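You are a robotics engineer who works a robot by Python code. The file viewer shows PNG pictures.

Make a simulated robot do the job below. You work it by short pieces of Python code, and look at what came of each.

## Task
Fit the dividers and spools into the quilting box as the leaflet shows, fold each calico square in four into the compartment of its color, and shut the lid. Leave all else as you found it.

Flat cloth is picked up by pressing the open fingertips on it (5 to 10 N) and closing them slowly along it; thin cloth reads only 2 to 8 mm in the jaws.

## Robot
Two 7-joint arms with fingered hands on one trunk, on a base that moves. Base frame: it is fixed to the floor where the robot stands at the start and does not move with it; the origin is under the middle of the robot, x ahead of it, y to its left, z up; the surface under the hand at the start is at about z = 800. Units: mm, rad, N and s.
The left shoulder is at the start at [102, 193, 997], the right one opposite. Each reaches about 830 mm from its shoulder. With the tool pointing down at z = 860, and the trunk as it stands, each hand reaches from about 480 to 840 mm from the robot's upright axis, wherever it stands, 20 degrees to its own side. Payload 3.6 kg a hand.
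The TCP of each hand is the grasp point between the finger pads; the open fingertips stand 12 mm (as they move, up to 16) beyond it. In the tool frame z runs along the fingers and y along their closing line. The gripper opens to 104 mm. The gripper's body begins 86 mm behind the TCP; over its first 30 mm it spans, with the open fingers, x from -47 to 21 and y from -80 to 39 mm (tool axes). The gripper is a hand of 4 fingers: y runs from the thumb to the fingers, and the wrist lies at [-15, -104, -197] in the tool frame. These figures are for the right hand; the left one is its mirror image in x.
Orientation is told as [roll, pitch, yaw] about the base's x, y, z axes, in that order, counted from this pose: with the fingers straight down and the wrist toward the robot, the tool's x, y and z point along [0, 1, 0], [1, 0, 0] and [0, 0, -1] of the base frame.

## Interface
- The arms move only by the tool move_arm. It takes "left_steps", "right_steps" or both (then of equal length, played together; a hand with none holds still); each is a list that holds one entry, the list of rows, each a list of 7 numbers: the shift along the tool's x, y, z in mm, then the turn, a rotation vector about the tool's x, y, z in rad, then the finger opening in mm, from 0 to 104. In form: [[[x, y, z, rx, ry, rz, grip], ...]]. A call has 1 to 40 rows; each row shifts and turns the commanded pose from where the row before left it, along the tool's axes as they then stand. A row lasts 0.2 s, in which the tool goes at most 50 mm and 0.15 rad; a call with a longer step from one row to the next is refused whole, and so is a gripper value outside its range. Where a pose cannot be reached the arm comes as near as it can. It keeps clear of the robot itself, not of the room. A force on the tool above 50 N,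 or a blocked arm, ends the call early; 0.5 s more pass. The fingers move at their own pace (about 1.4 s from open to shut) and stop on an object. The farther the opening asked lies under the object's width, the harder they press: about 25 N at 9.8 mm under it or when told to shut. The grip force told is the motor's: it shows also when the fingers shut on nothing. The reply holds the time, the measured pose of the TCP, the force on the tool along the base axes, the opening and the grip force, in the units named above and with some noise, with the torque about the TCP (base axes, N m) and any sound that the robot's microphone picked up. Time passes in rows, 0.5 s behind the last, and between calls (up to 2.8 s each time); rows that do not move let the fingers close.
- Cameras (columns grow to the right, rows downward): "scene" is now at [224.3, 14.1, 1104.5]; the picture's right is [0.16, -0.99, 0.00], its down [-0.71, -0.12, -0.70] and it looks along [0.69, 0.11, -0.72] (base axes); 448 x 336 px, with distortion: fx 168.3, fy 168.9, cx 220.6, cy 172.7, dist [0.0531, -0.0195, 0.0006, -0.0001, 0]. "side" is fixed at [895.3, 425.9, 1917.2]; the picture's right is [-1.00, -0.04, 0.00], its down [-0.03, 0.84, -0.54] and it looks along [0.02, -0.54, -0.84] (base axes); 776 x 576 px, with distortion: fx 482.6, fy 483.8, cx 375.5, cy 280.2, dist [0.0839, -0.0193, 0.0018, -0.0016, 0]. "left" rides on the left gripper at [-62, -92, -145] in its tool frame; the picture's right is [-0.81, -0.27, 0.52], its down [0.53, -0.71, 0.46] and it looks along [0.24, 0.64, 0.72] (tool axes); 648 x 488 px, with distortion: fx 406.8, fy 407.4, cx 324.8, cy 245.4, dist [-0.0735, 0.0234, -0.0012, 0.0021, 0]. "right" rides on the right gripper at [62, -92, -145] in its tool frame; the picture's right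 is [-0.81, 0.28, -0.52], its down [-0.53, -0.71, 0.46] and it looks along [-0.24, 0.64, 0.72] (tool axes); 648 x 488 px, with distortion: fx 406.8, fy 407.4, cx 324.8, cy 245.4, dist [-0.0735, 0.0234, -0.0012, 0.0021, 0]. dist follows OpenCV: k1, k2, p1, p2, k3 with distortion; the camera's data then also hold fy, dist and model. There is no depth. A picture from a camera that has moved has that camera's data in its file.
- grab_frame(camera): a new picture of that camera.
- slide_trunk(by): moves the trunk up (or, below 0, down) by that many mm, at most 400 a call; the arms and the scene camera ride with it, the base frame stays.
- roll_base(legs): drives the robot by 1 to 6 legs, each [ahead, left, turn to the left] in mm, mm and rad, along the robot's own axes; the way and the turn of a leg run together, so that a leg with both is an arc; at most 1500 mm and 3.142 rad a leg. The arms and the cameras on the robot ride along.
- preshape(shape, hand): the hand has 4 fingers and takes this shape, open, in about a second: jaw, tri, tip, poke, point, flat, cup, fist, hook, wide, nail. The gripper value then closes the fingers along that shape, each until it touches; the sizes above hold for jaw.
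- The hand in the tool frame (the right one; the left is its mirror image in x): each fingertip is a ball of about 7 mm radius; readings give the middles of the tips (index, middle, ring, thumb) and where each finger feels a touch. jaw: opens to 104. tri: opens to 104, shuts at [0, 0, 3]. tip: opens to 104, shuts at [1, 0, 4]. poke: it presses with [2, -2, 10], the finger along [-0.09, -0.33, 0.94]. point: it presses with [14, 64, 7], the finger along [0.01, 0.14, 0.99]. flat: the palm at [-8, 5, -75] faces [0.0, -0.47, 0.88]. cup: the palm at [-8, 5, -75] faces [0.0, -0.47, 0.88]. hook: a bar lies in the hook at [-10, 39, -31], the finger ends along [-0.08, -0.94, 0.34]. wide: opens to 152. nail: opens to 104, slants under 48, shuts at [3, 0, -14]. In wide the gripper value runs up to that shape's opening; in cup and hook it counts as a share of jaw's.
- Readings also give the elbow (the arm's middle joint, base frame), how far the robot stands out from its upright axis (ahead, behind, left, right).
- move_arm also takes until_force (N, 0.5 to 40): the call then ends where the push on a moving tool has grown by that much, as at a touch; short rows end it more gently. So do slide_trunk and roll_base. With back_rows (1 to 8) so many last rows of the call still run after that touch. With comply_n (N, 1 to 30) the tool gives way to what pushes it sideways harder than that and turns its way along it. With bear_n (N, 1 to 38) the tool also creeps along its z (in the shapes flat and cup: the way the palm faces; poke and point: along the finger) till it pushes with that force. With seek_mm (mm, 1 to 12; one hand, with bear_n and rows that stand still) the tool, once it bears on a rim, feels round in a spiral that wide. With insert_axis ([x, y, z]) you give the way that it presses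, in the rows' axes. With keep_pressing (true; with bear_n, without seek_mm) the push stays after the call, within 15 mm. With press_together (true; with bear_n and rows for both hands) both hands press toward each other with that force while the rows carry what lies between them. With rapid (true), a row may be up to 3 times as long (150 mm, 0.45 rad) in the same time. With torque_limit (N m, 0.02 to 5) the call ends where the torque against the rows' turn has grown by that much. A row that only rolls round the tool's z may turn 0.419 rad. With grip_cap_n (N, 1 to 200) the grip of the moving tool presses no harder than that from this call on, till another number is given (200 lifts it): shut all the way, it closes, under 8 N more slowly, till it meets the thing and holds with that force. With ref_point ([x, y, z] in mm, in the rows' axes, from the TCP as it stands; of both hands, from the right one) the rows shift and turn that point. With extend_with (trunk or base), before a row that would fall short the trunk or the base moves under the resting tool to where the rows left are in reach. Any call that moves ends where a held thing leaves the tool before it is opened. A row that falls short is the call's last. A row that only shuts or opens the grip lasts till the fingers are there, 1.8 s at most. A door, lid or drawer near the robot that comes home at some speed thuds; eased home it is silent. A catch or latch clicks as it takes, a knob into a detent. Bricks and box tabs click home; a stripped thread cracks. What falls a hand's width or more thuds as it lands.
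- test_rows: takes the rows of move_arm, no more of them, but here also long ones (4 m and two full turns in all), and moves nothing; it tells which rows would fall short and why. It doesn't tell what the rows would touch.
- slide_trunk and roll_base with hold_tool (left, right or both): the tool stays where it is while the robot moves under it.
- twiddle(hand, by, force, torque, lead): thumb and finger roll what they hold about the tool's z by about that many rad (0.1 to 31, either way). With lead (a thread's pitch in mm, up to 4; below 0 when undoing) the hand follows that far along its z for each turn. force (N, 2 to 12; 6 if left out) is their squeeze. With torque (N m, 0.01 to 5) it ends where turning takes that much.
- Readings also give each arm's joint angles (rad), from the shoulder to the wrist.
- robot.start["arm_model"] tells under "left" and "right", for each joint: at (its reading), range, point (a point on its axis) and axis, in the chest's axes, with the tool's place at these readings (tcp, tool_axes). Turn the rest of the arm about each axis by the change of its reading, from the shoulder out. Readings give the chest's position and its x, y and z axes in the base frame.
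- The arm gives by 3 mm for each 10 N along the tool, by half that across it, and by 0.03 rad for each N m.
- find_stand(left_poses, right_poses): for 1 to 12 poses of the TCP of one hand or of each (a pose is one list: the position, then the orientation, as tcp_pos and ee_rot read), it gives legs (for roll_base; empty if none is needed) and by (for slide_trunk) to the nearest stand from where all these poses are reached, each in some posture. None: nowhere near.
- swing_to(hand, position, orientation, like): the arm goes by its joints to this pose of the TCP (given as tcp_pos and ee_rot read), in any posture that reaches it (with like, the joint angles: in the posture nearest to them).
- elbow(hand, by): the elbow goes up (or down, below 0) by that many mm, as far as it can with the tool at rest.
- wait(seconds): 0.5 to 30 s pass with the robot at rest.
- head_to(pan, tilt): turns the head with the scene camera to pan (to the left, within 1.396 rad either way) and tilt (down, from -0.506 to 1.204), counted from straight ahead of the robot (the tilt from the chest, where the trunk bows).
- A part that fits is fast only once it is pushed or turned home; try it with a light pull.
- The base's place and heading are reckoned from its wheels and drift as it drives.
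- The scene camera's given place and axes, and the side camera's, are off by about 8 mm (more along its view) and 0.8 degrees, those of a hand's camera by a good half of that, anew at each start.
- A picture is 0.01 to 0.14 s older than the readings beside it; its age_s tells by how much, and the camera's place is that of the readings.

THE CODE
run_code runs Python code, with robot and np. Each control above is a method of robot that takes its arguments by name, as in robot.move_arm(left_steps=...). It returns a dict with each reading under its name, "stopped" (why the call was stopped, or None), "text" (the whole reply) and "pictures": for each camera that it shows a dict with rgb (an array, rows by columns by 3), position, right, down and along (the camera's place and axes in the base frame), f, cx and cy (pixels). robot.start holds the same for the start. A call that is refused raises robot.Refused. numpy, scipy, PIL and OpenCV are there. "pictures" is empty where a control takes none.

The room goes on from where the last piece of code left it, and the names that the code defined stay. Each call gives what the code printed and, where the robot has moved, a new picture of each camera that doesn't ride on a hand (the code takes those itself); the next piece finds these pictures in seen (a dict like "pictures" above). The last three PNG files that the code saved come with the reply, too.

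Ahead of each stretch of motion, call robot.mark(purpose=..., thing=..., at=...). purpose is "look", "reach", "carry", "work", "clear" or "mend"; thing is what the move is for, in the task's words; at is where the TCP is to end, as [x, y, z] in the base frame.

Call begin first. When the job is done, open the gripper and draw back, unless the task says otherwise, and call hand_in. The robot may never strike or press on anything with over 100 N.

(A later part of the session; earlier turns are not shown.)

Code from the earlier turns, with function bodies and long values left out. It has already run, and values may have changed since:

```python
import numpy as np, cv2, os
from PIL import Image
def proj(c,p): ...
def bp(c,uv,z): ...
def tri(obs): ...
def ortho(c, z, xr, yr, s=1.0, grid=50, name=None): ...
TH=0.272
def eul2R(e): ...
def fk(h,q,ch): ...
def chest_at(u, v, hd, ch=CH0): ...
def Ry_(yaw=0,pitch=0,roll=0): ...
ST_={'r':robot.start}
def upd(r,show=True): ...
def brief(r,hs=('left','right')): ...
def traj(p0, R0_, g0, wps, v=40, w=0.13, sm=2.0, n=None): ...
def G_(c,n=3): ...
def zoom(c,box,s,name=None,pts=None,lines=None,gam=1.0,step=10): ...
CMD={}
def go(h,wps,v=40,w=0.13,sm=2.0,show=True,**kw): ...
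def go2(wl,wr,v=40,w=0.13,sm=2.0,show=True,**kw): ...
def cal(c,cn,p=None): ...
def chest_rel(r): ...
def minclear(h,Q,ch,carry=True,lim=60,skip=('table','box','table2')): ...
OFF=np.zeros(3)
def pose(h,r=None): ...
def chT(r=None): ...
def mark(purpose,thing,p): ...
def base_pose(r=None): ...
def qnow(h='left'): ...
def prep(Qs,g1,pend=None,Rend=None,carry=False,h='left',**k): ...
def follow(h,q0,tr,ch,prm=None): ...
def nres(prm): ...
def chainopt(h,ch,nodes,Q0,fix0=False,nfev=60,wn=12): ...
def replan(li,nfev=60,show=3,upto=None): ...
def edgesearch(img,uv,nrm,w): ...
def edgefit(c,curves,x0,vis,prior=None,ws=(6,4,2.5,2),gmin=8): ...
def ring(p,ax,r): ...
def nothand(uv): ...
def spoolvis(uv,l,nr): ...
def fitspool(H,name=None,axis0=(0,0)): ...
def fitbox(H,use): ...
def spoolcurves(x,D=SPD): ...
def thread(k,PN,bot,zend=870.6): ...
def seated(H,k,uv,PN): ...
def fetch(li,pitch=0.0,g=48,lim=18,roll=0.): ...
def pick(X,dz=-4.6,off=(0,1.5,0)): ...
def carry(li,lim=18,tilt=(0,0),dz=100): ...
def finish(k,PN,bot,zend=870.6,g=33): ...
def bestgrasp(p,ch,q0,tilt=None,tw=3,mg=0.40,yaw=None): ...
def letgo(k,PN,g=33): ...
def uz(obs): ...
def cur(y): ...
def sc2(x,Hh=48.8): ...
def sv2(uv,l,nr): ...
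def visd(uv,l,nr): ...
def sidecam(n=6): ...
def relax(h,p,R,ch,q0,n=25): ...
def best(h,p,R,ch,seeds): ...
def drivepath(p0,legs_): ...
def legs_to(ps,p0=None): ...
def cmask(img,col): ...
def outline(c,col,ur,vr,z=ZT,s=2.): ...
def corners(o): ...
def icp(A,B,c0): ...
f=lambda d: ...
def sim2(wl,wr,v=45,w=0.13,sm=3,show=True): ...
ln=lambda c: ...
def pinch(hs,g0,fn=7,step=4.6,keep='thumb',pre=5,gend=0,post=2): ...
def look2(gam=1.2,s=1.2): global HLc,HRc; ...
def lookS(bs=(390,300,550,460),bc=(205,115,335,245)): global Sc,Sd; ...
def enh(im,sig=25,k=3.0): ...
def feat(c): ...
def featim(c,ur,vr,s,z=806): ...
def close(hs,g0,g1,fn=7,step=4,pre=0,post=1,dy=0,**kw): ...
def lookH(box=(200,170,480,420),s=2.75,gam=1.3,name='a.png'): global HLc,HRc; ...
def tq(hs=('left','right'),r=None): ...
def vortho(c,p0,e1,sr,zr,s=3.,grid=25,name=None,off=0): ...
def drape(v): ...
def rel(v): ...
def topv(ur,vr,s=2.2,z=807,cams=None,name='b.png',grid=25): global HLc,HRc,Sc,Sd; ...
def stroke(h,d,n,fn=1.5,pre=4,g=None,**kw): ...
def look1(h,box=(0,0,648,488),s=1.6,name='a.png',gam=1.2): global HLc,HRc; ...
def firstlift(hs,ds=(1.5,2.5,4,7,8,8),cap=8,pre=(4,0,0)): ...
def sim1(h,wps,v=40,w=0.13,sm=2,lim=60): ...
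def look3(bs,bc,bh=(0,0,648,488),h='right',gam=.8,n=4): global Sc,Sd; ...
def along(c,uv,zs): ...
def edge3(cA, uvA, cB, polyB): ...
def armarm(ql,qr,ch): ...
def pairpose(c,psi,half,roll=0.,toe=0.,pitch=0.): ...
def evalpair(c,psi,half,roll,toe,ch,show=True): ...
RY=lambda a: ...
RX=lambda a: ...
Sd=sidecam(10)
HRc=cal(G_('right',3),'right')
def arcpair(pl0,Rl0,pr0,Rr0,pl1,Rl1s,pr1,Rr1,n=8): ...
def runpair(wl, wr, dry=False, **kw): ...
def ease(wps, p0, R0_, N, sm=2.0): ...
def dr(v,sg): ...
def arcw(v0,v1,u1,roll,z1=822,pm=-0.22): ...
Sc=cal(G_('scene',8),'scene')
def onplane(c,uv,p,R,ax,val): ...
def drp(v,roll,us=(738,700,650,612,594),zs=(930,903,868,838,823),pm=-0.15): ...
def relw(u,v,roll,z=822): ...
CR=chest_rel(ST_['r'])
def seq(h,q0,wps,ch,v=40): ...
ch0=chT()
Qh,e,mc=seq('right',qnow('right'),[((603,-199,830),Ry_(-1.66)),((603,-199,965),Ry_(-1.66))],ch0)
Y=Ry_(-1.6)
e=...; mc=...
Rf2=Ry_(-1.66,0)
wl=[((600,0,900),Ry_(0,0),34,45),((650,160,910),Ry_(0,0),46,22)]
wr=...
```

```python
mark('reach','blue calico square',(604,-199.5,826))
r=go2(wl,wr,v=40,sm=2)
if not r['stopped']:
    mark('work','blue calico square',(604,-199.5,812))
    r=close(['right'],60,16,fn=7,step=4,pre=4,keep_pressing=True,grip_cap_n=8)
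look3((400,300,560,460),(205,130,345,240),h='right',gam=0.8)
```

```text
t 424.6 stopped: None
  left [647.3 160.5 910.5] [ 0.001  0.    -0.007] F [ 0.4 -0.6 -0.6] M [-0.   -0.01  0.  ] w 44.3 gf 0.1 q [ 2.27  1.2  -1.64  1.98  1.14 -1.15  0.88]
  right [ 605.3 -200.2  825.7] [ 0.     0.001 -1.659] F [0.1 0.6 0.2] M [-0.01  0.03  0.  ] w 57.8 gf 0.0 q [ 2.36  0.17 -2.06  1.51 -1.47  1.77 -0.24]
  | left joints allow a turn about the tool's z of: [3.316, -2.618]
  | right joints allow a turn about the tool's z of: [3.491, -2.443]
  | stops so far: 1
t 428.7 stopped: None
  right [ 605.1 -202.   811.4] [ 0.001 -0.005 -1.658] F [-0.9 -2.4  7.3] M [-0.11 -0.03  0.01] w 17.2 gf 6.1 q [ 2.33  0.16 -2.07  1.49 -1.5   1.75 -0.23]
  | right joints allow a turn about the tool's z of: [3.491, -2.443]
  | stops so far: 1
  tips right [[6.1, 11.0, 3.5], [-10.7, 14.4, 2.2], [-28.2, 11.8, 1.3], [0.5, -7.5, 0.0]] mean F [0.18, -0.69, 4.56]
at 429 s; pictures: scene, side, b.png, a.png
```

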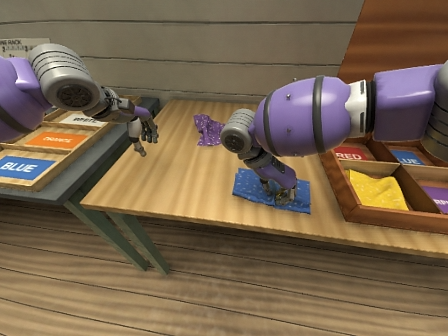

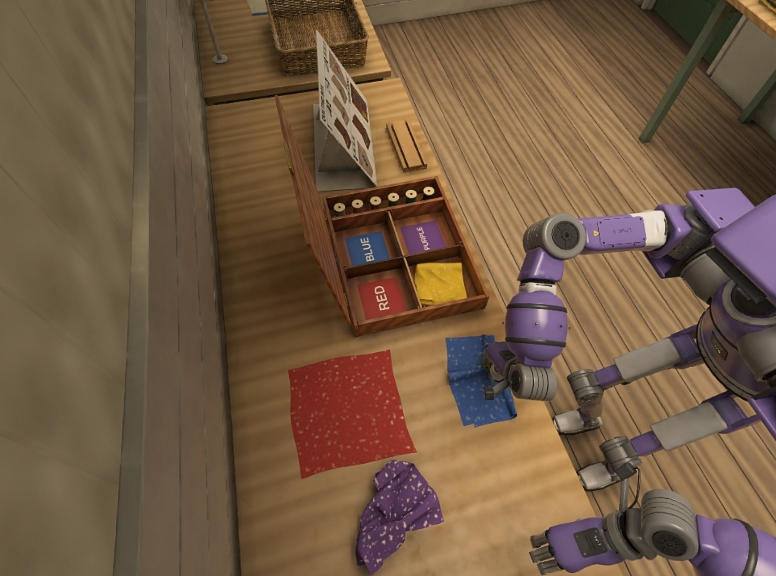

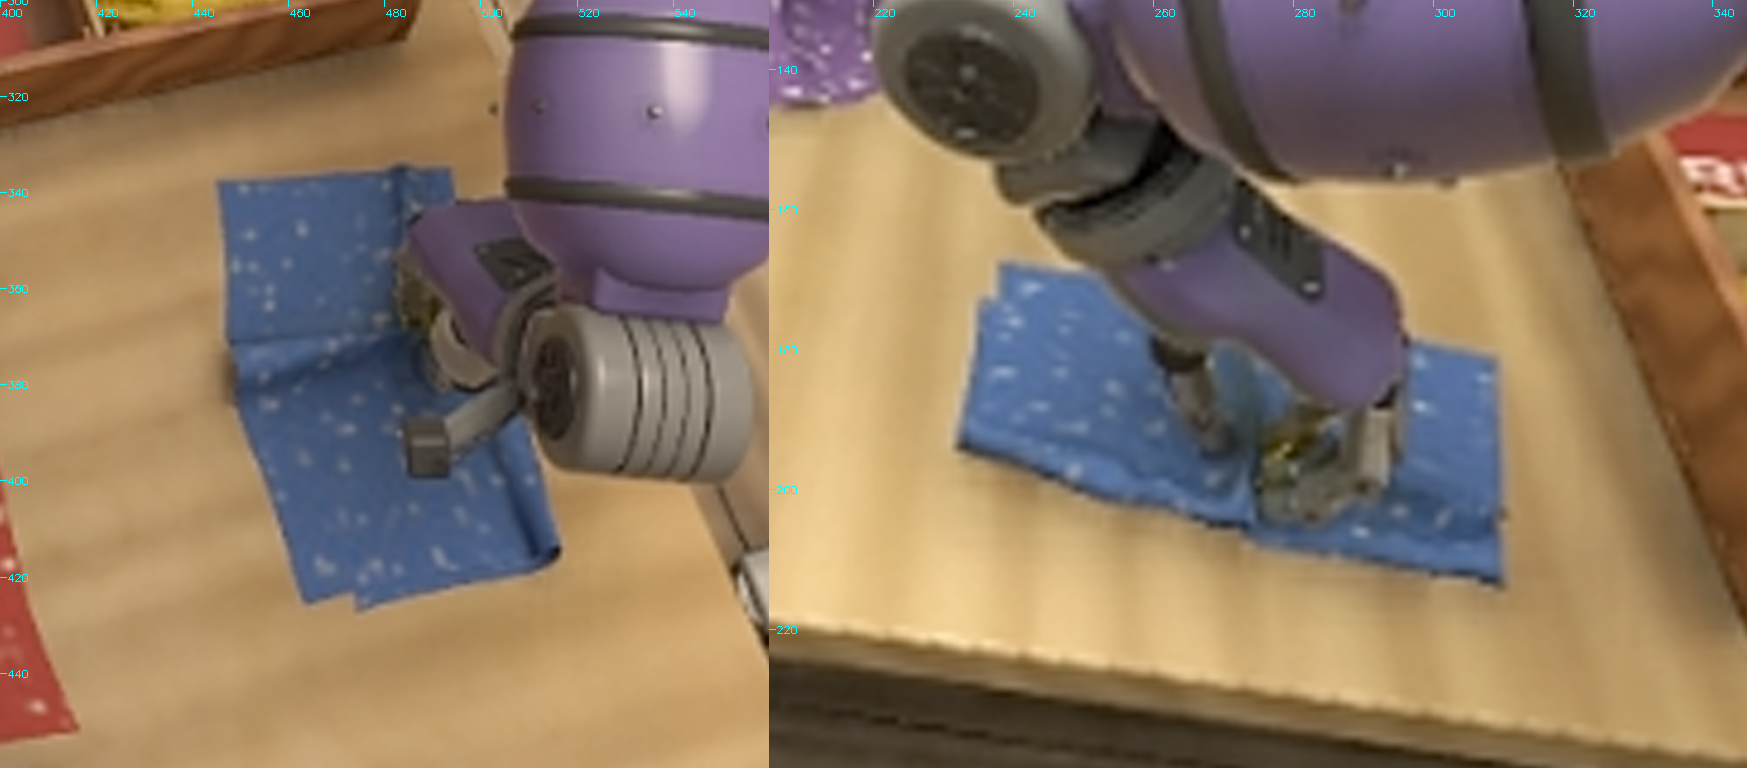

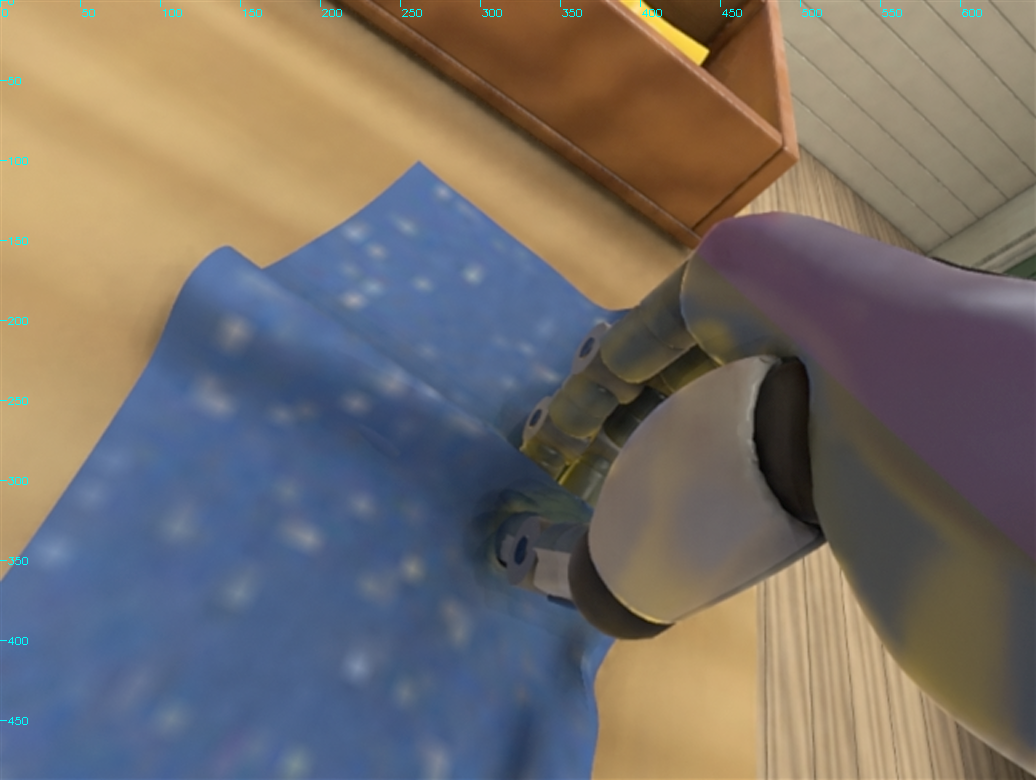

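```python
print([bp(Sc,uv,808).round() for uv in [(232,193),(310,213),(238,168),(309,181)]])
mark('work','blue calico square',(605,-201,843))
r=firstlift(['right'],pre=(10,5,0,0),cap=9)
look3((400,300,560,460),(205,130,345,240),h='right',gam=0.8)
```

```text
[array([[594., -88., 808.]]), array([[ 559., -294.,  808.]]), array([[701., -98., 808.]]), array([[ 674., -315.,  808.]])]
t 431.1 stopped: None
  right [ 603.8 -201.7  838.3] [-0.001  0.001 -1.659] F [ 0.6  0.2 -1. ] M [0.01 0.01 0.03] w 10.3 gf 8.5 q [ 2.38  0.18 -2.04  1.52 -1.46  1.79 -0.24]
  | right joints allow a turn about the tool's z of: [3.491, -2.443]
  | stops so far: 1
  tips right [[6.2, 9.7, 2.7], [-11.9, 9.8, 2.6], [-28.3, 7.1, 1.3], [1.2, -6.3, -0.2]]
at 431 s; pictures: scene, side, b.png, a.png
```

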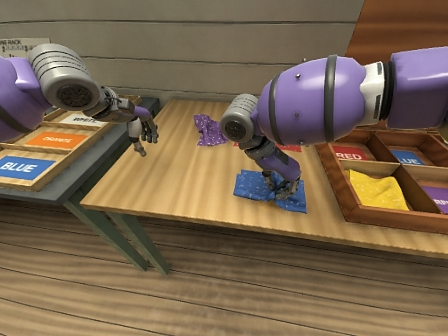

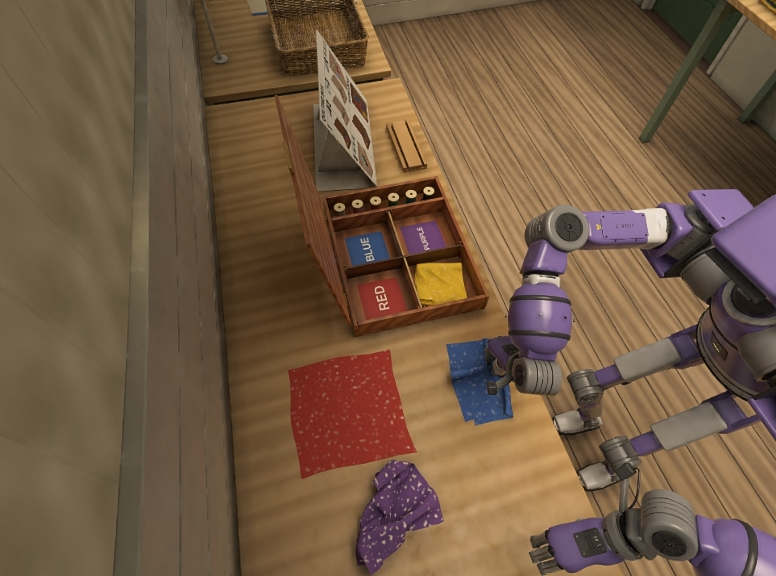

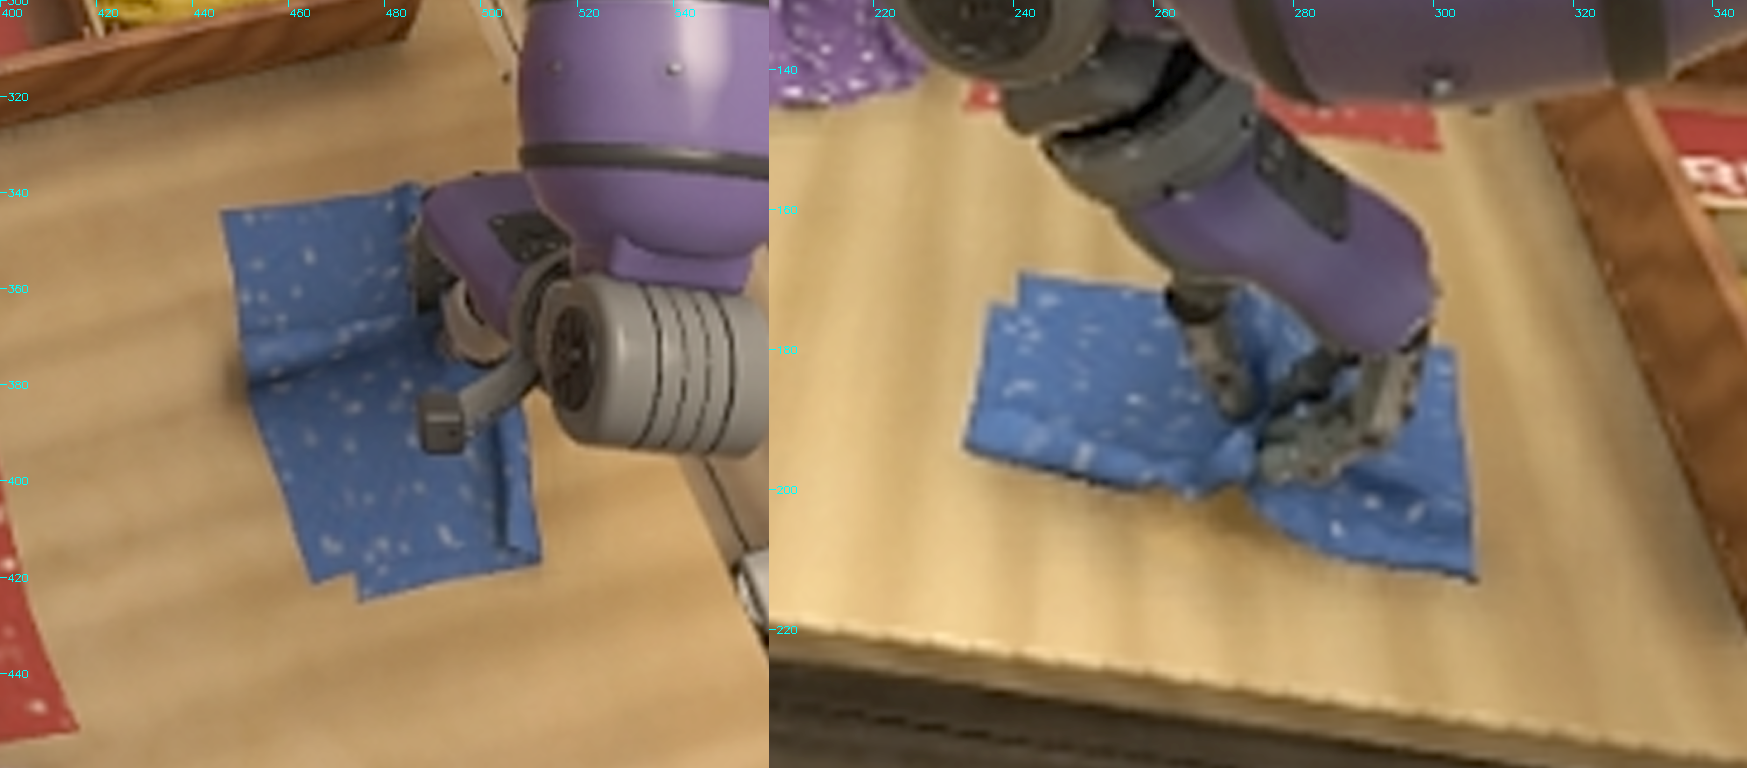

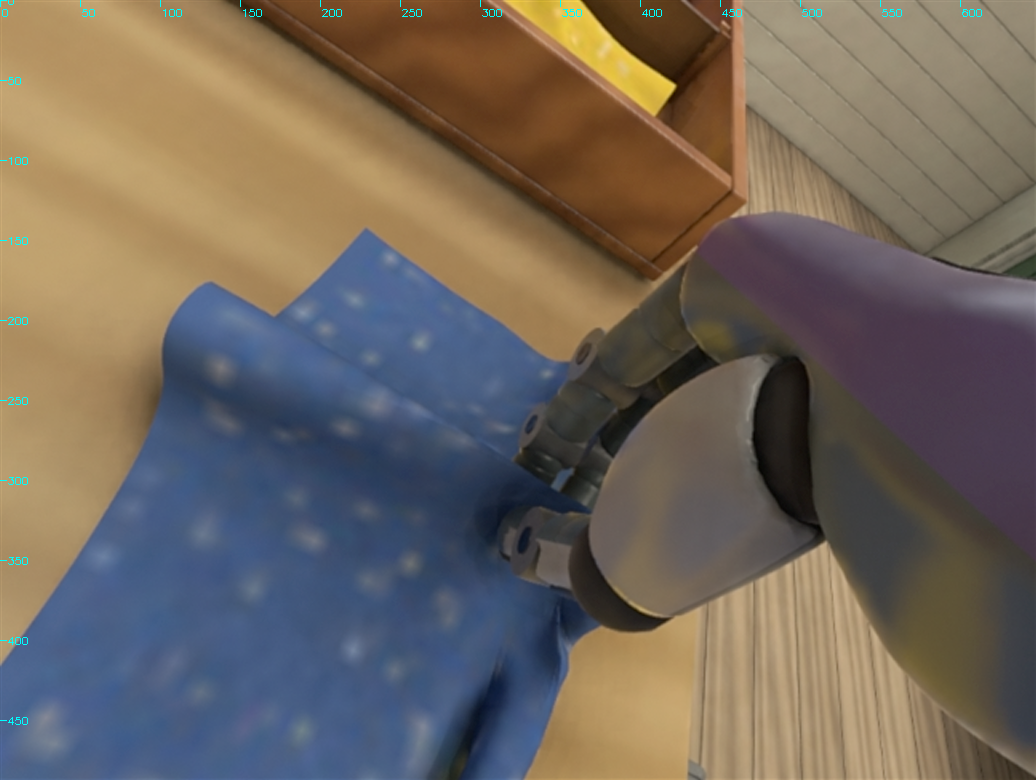

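```python
mark('carry','blue calico square',(610,-203,975))
wr=[((605,-201,900),Rf2,0,14),((615,-205,975),Rf2,0,16)]
Q=sim1('right',wr)
r=go('right',wr)
look3((420,280,580,440),(205,100,345,230),h='right',gam=0.8)
```

```text
right 12 rows {'marg': 0.2} err 0.1 [ 2.77  0.12 -2.18  1.45 -1.15  1.8  -0.47] arm-arm 120 | every row is in reach
t 434.0 stopped: None
  right [ 615.2 -202.2  977.5] [-0.001  0.001 -1.657] F [ 0.3  0.  -0.6] M [ 0.02 -0.01 -0.02] w 10.3 gf 8.4 q [ 2.64  0.18 -1.98  1.44 -1.29  1.95 -0.42]
  | right joints allow a turn about the tool's z of: [2.967, -2.443]
  | stops so far: 1
at 435 s; pictures: scene, side, b.png, a.png
```

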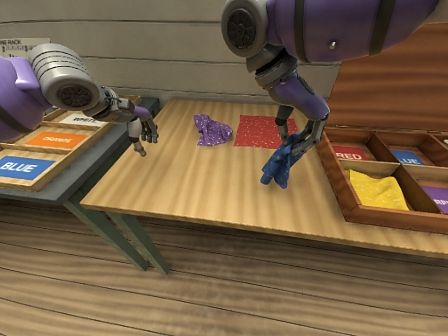

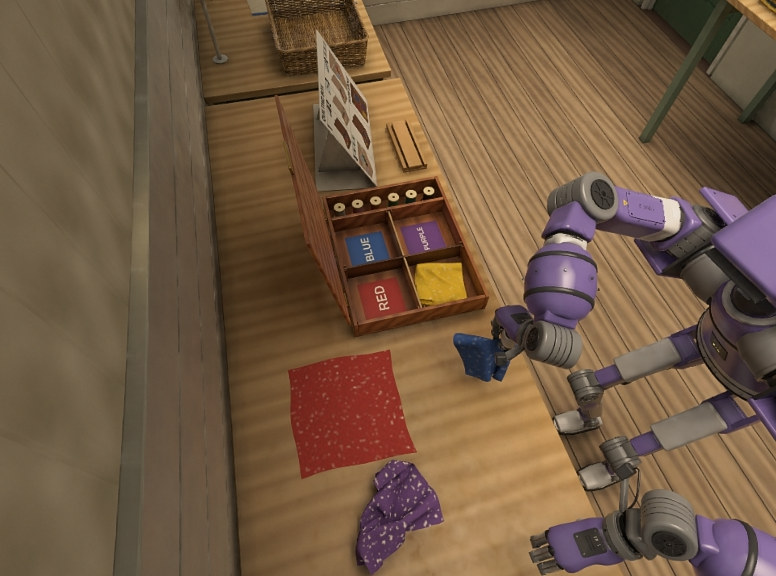

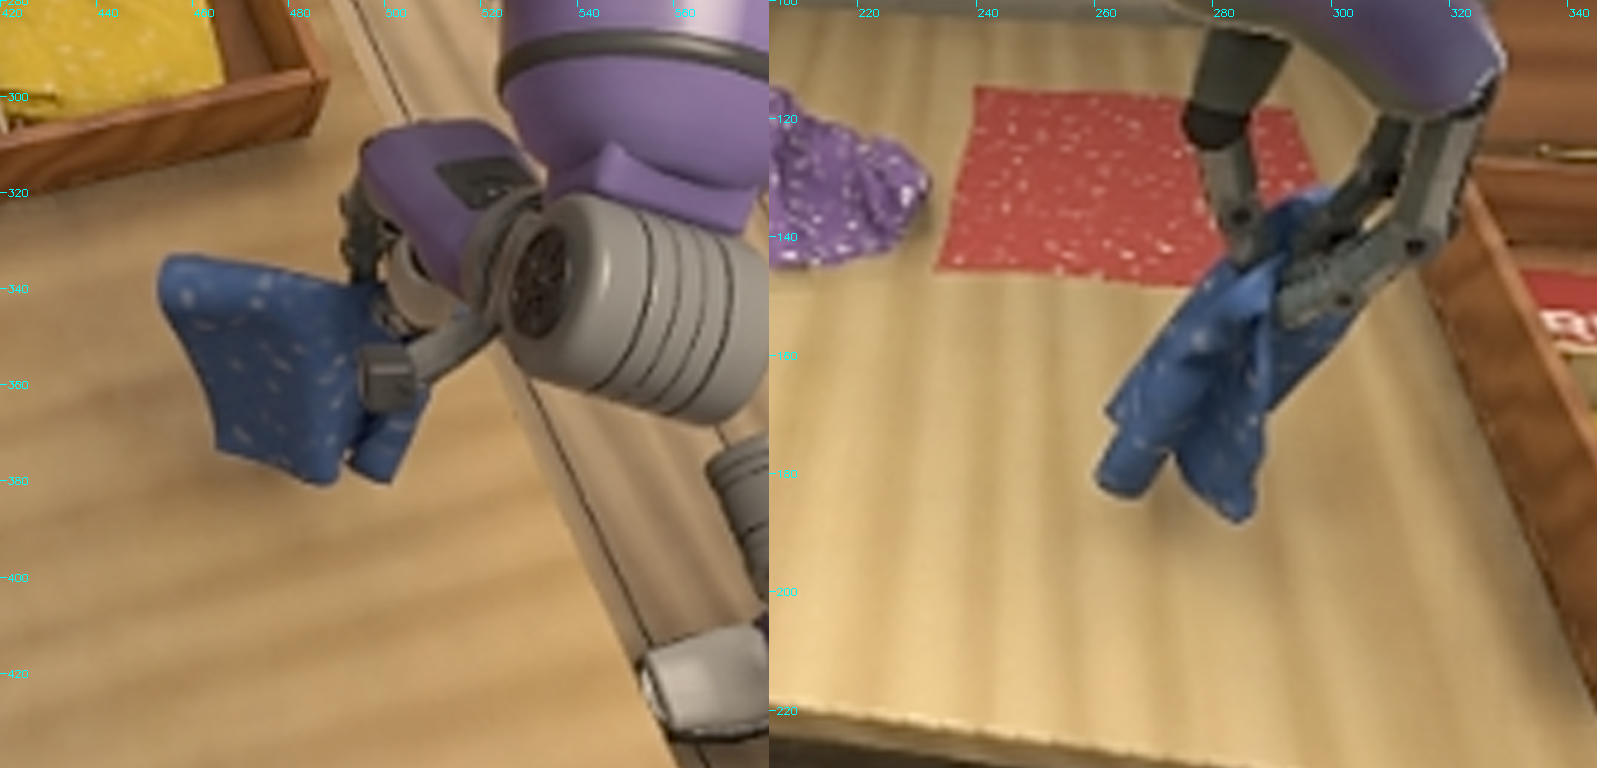

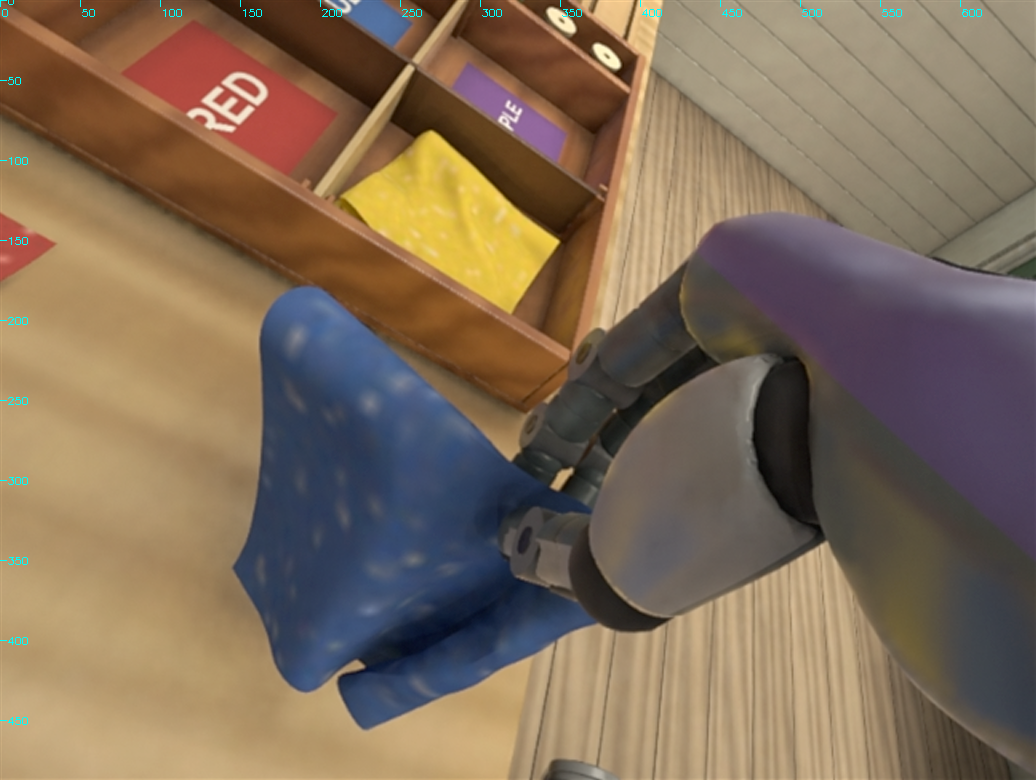

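```python
p=pose('right')[0];print(p)
for n,ob in dict(E=[(HRc,[190,180]),(Sd,[456,335])],KL=[(HRc,[147,354]),(Sd,[465,373])],P=[(HRc,[190,430]),(Sd,[487,381])],A=[(HRc,[228,455]),(Sd,[501,380])],A2=[(HRc,[228,455]),(Sc,[264,183])]).items():
    q,res=tri(ob);print(n,q.round(),(q-p).round(),res)
for c in (Sd,Sc):
    o=outline(c,'red',(800,1110),(-350,-40));print(corners(o))
import re
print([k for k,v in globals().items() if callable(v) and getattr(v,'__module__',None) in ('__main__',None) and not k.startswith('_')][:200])
```

```text
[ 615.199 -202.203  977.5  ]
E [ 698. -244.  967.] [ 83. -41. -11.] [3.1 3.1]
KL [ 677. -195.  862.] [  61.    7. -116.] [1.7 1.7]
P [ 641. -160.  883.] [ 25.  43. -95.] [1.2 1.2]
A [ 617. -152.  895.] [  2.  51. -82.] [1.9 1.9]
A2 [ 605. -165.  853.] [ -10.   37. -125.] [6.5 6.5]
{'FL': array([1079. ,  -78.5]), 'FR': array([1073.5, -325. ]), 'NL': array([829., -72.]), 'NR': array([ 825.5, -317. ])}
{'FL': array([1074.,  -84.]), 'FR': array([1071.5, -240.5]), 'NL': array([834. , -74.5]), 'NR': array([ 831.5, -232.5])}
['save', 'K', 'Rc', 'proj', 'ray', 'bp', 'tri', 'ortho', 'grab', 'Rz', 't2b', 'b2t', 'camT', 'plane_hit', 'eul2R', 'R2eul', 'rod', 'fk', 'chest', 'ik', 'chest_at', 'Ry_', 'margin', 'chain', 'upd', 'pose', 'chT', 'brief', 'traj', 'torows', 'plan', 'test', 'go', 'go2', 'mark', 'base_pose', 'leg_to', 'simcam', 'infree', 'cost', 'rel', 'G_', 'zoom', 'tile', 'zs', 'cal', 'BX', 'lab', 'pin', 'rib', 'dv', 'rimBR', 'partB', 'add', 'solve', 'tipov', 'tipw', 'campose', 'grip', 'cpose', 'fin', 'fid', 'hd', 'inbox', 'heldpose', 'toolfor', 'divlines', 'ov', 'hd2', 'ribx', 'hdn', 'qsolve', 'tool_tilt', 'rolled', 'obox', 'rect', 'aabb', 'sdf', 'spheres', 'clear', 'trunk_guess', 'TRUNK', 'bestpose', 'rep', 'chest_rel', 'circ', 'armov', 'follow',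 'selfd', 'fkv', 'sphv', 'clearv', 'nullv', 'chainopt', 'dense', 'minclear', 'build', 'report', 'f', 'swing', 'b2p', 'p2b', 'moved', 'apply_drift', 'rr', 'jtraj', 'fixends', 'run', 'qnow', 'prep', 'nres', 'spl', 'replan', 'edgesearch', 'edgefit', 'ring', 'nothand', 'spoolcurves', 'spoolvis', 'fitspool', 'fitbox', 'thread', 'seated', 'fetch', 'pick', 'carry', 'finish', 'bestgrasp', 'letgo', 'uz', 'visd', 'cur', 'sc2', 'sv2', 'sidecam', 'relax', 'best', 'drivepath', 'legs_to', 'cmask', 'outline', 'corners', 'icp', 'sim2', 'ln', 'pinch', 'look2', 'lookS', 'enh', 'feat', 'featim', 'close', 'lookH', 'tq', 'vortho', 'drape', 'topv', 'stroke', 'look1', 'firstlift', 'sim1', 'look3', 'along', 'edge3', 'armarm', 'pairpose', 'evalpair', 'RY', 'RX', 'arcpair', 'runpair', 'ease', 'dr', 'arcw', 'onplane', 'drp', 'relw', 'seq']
at 435 s; pictures: none, as the robot has not moved
```

```python
print(TH,OFF,base_pose())
ref_red=outline(Sd,'red',(800,1110),(-350,-40))
print(legs_to([(255,-195,0)]))
```

```text
0.2823535192555214 [16.634 11.843  0.   ] (np.float64(90.15983989396183), np.float64(-111.21488000217578), np.float64(-0.008353519255521358))
[[165.18915184836905, -83.09613505205559, 0.008353519255521358]]
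at 435 s; pictures: none, as the robot has not moved
```

```python
mark('carry','blue calico square',(780,-286,977))
r=robot.roll_base(legs=legs_to([(255,-195,0)]));upd(r,False);CMD.clear();brief(r);print(base_pose())
Sd=sidecam(6);Sc=cal(G_('scene',6),'scene');HLc=cal(G_('left',2),'left');HRc=cal(G_('right',2),'right')
ims=[ortho(c,805,(780,1120),(-380,160),1.4,50) for c in (Sd,Sc,HLc,HRc)]
Image.fromarray(np.concatenate([np.concatenate(ims[:2],1),np.concatenate(ims[2:],1)],0)).save('b.png')
zoom(HRc,(0,0,648,488),1.6,'a.png',step=50,gam=.8);
```

```text
t 436.6 stopped: None
  left [808.8  83.9 910.4] [-0.001  0.     0.008] F [ 0.3 -0.8 -0.1] M [0.01 0.05 0.02] w 44.5 gf 0.1 q [ 2.27  1.2  -1.64  1.98  1.15 -1.15  0.88]
  right [ 781.8 -280.6  975.7] [-0.001  0.    -1.643] F [-0.5  1.3  0.2] M [-0.   -0.01  0.03] w 10.3 gf 8.1 q [ 2.64  0.18 -1.98  1.44 -1.29  1.95 -0.42]
  | stops so far: 1
(np.float64(254.6098371271924), np.float64(-195.7820628214612), np.float64(0.0066464807444786))
at 437 s; pictures: scene, side, b.png, a.png
```

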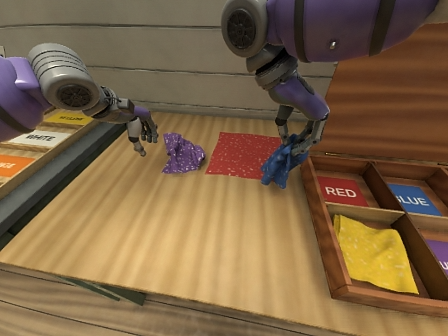

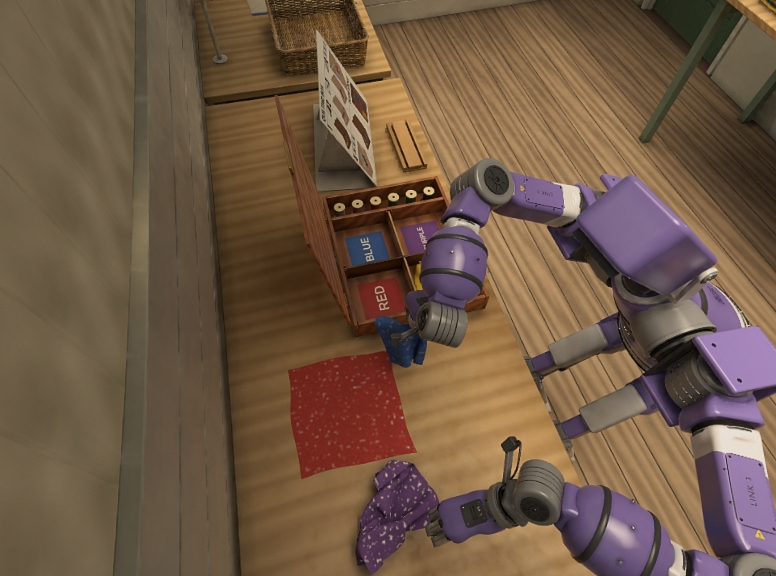

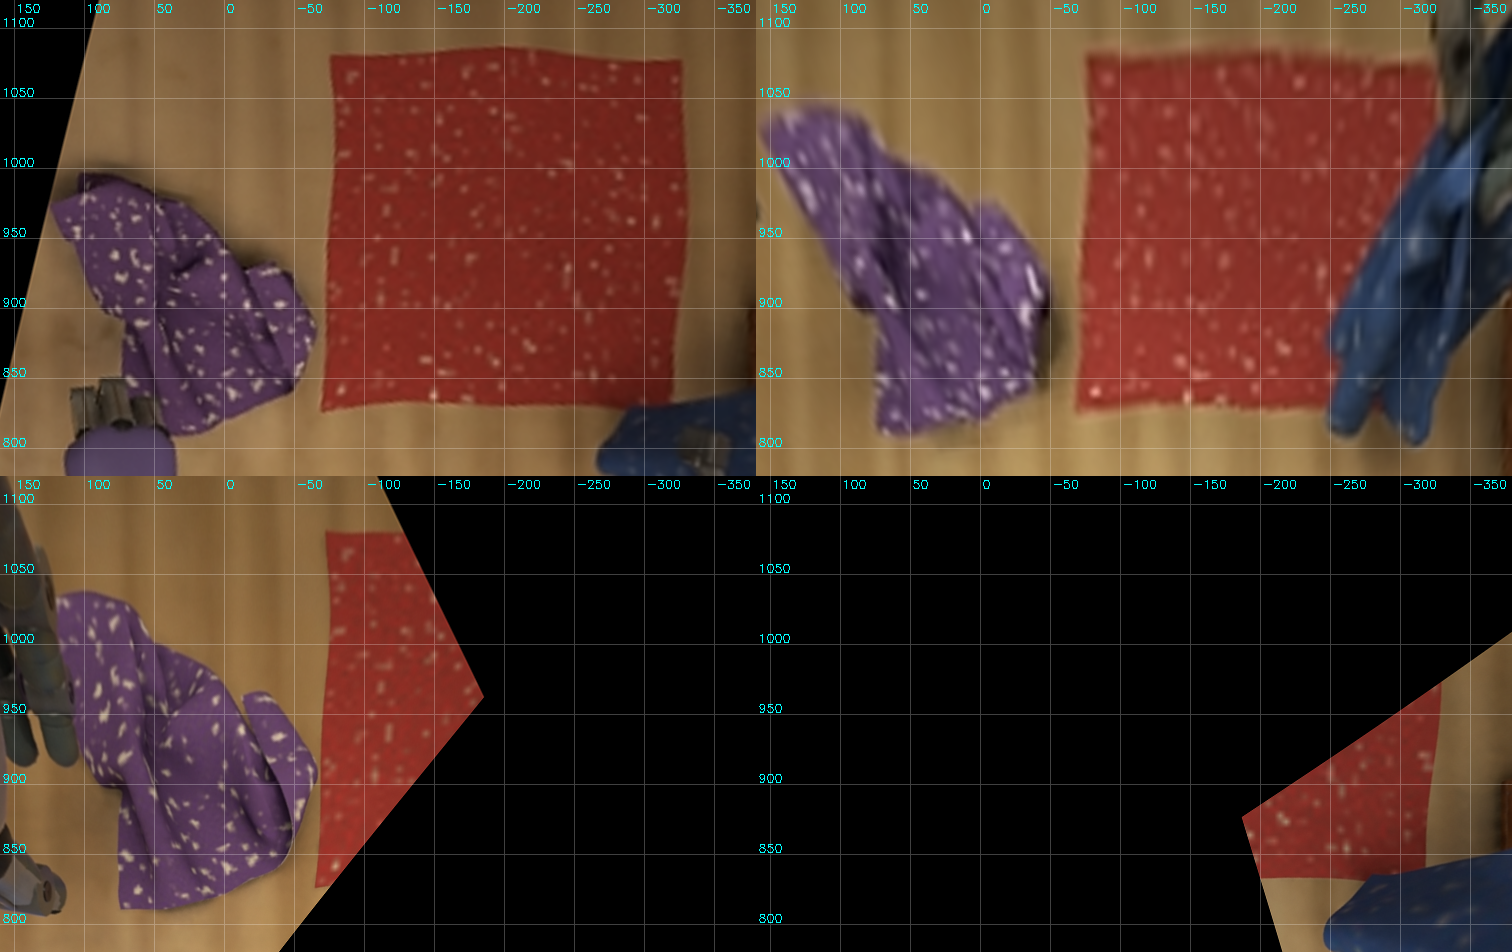

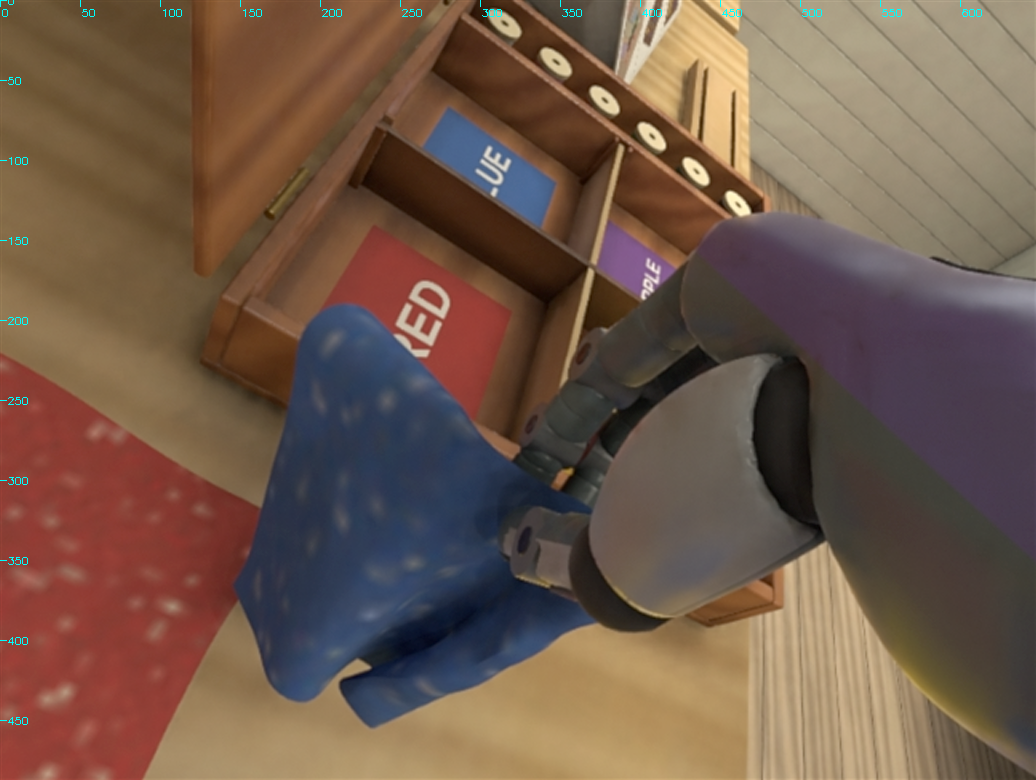

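```python
print([bp(HRc,uv,867.6).round(1) for uv in [(370,167),(240,76),(387,90),(137,185)]])
A=outline(Sc,'red',(800,1110),(-235,-40));A=A[A[:,1]>-228];c0_=np.array([950,-150,0.])
print(icp(A,ref_red,c0_).x)
A=outline(HLc,'red',(800,1110),(-110,-40));A=A[(A[:,1]>-78)];print(icp(A,ref_red,c0_).x)
wr=[((778,-400,975),Ry_(-1.45),0,30),((778,-480,942),Ry_(-1.35),0,24),((778,-551,905),Ry_(-1.35),0,16),((779,-616,890),Ry_(-1.35),0,12)]
Q=sim1('right',wr+[((779,-659,848),Ry_(-1.4,0),0,12)])
```

```text
[array([[ 729.6, -537.4,  867.6]]), array([[ 889. , -541.5,  867.6]]), array([[ 731.7, -698.7,  867.6]]), array([[ 901.7, -370.3,  867.6]])]
[2.592 0.347 8.437]
[ 1.8   -4.553  4.122]
right 26 rows {'box': (7, 25, 1), 'marg': 0.13} err 0.1 [ 2.52  1.16 -2.17  1.7  -2.07  1.53 -1.15] arm-arm 162 | every row is in reach
at 439 s; pictures: scene, side
```

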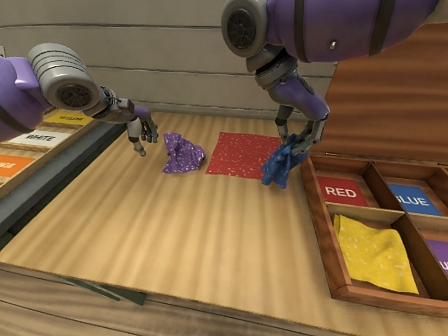

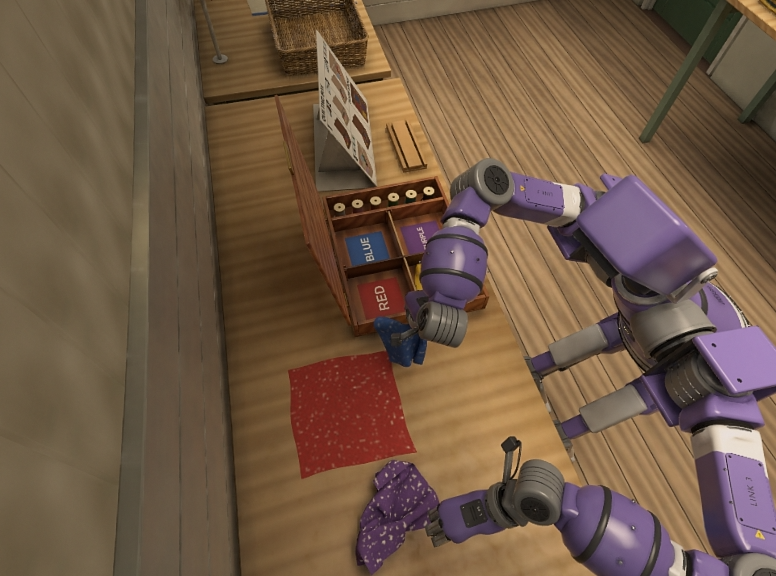

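```python
def movecam(c,p0,R0_,p1,R1):
    d=dict(c);M=R1@R0_.T;d['position']=p1+M@(c['position']-p0)
    for k in ['right','down','along']: d[k]=M@c[k]
    return d
p,R=pose('right')
for pp,eu,uvs in [((615.2,-202.2,977.5),(-0.001,0.001,-1.657),[(258,41)]),((659,-480.9,930.9),(-0.002,-0.002,-1.417),[(238,215),(335,113),(35,40)]),((668.7,-449.9,889.7),(0.001,0.001,-1.354),[(312,170),(397,90)])]:
    c=movecam(HRc,p,R,np.array(pp),eul2R(eu));print([bp(c,uv,867.6).round(1) for uv in uvs])
zoom(HRc,(200,40,440,220),4.5,'a.png',step=20,gam=.8,pts=proj(HRc,np.array([[726,-549,867.6],[891,-549,867.6],[726,-715,867.6]])));
```

```text
[array([[ 724.8, -537.6,  867.6]])]
[array([[ 727.3, -543.4,  867.6]]), array([[ 727.8, -704.8,  867.6]]), array([[ 888.5, -545.2,  867.6]])]
[array([[ 725.8, -540.3,  867.6]]), array([[ 724.9, -700. ,  867.6]])]
at 439 s; pictures: a.png
```

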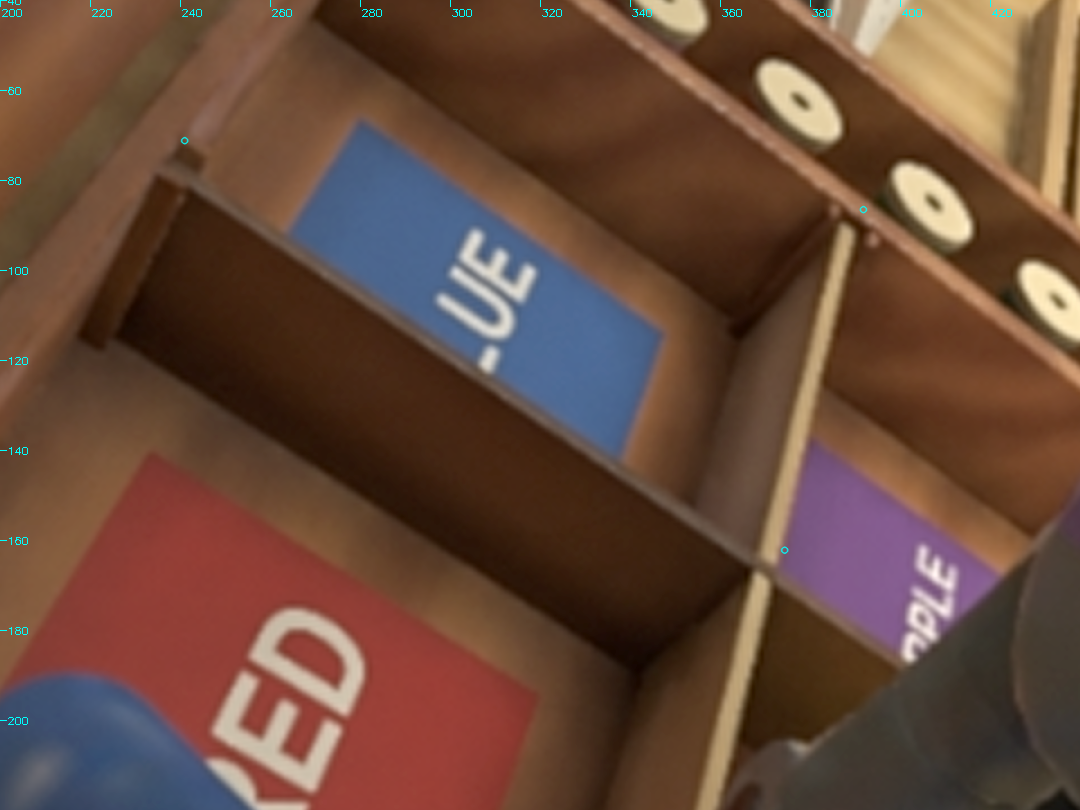

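```python
mark('carry','blue calico square',(779,-616,890))
r=go('right',wr)
look3((320,200,460,340),(330,130,448,250),h='right',gam=0.8)
```

```text
t 443.1 stopped: None
  right [ 780.  -615.3  890.5] [-0.001  0.003 -1.349] F [-0.1  0.   0.5] M [ 0.    0.   -0.01] w 10.1 gf 9.4 q [ 2.56  1.13 -2.08  1.8  -2.02  1.66 -1.15]
  | right joints allow a turn about the tool's z of: [4.189, -1.396]
  | stops so far: 1
at 443 s; pictures: scene, side, b.png, a.png
```

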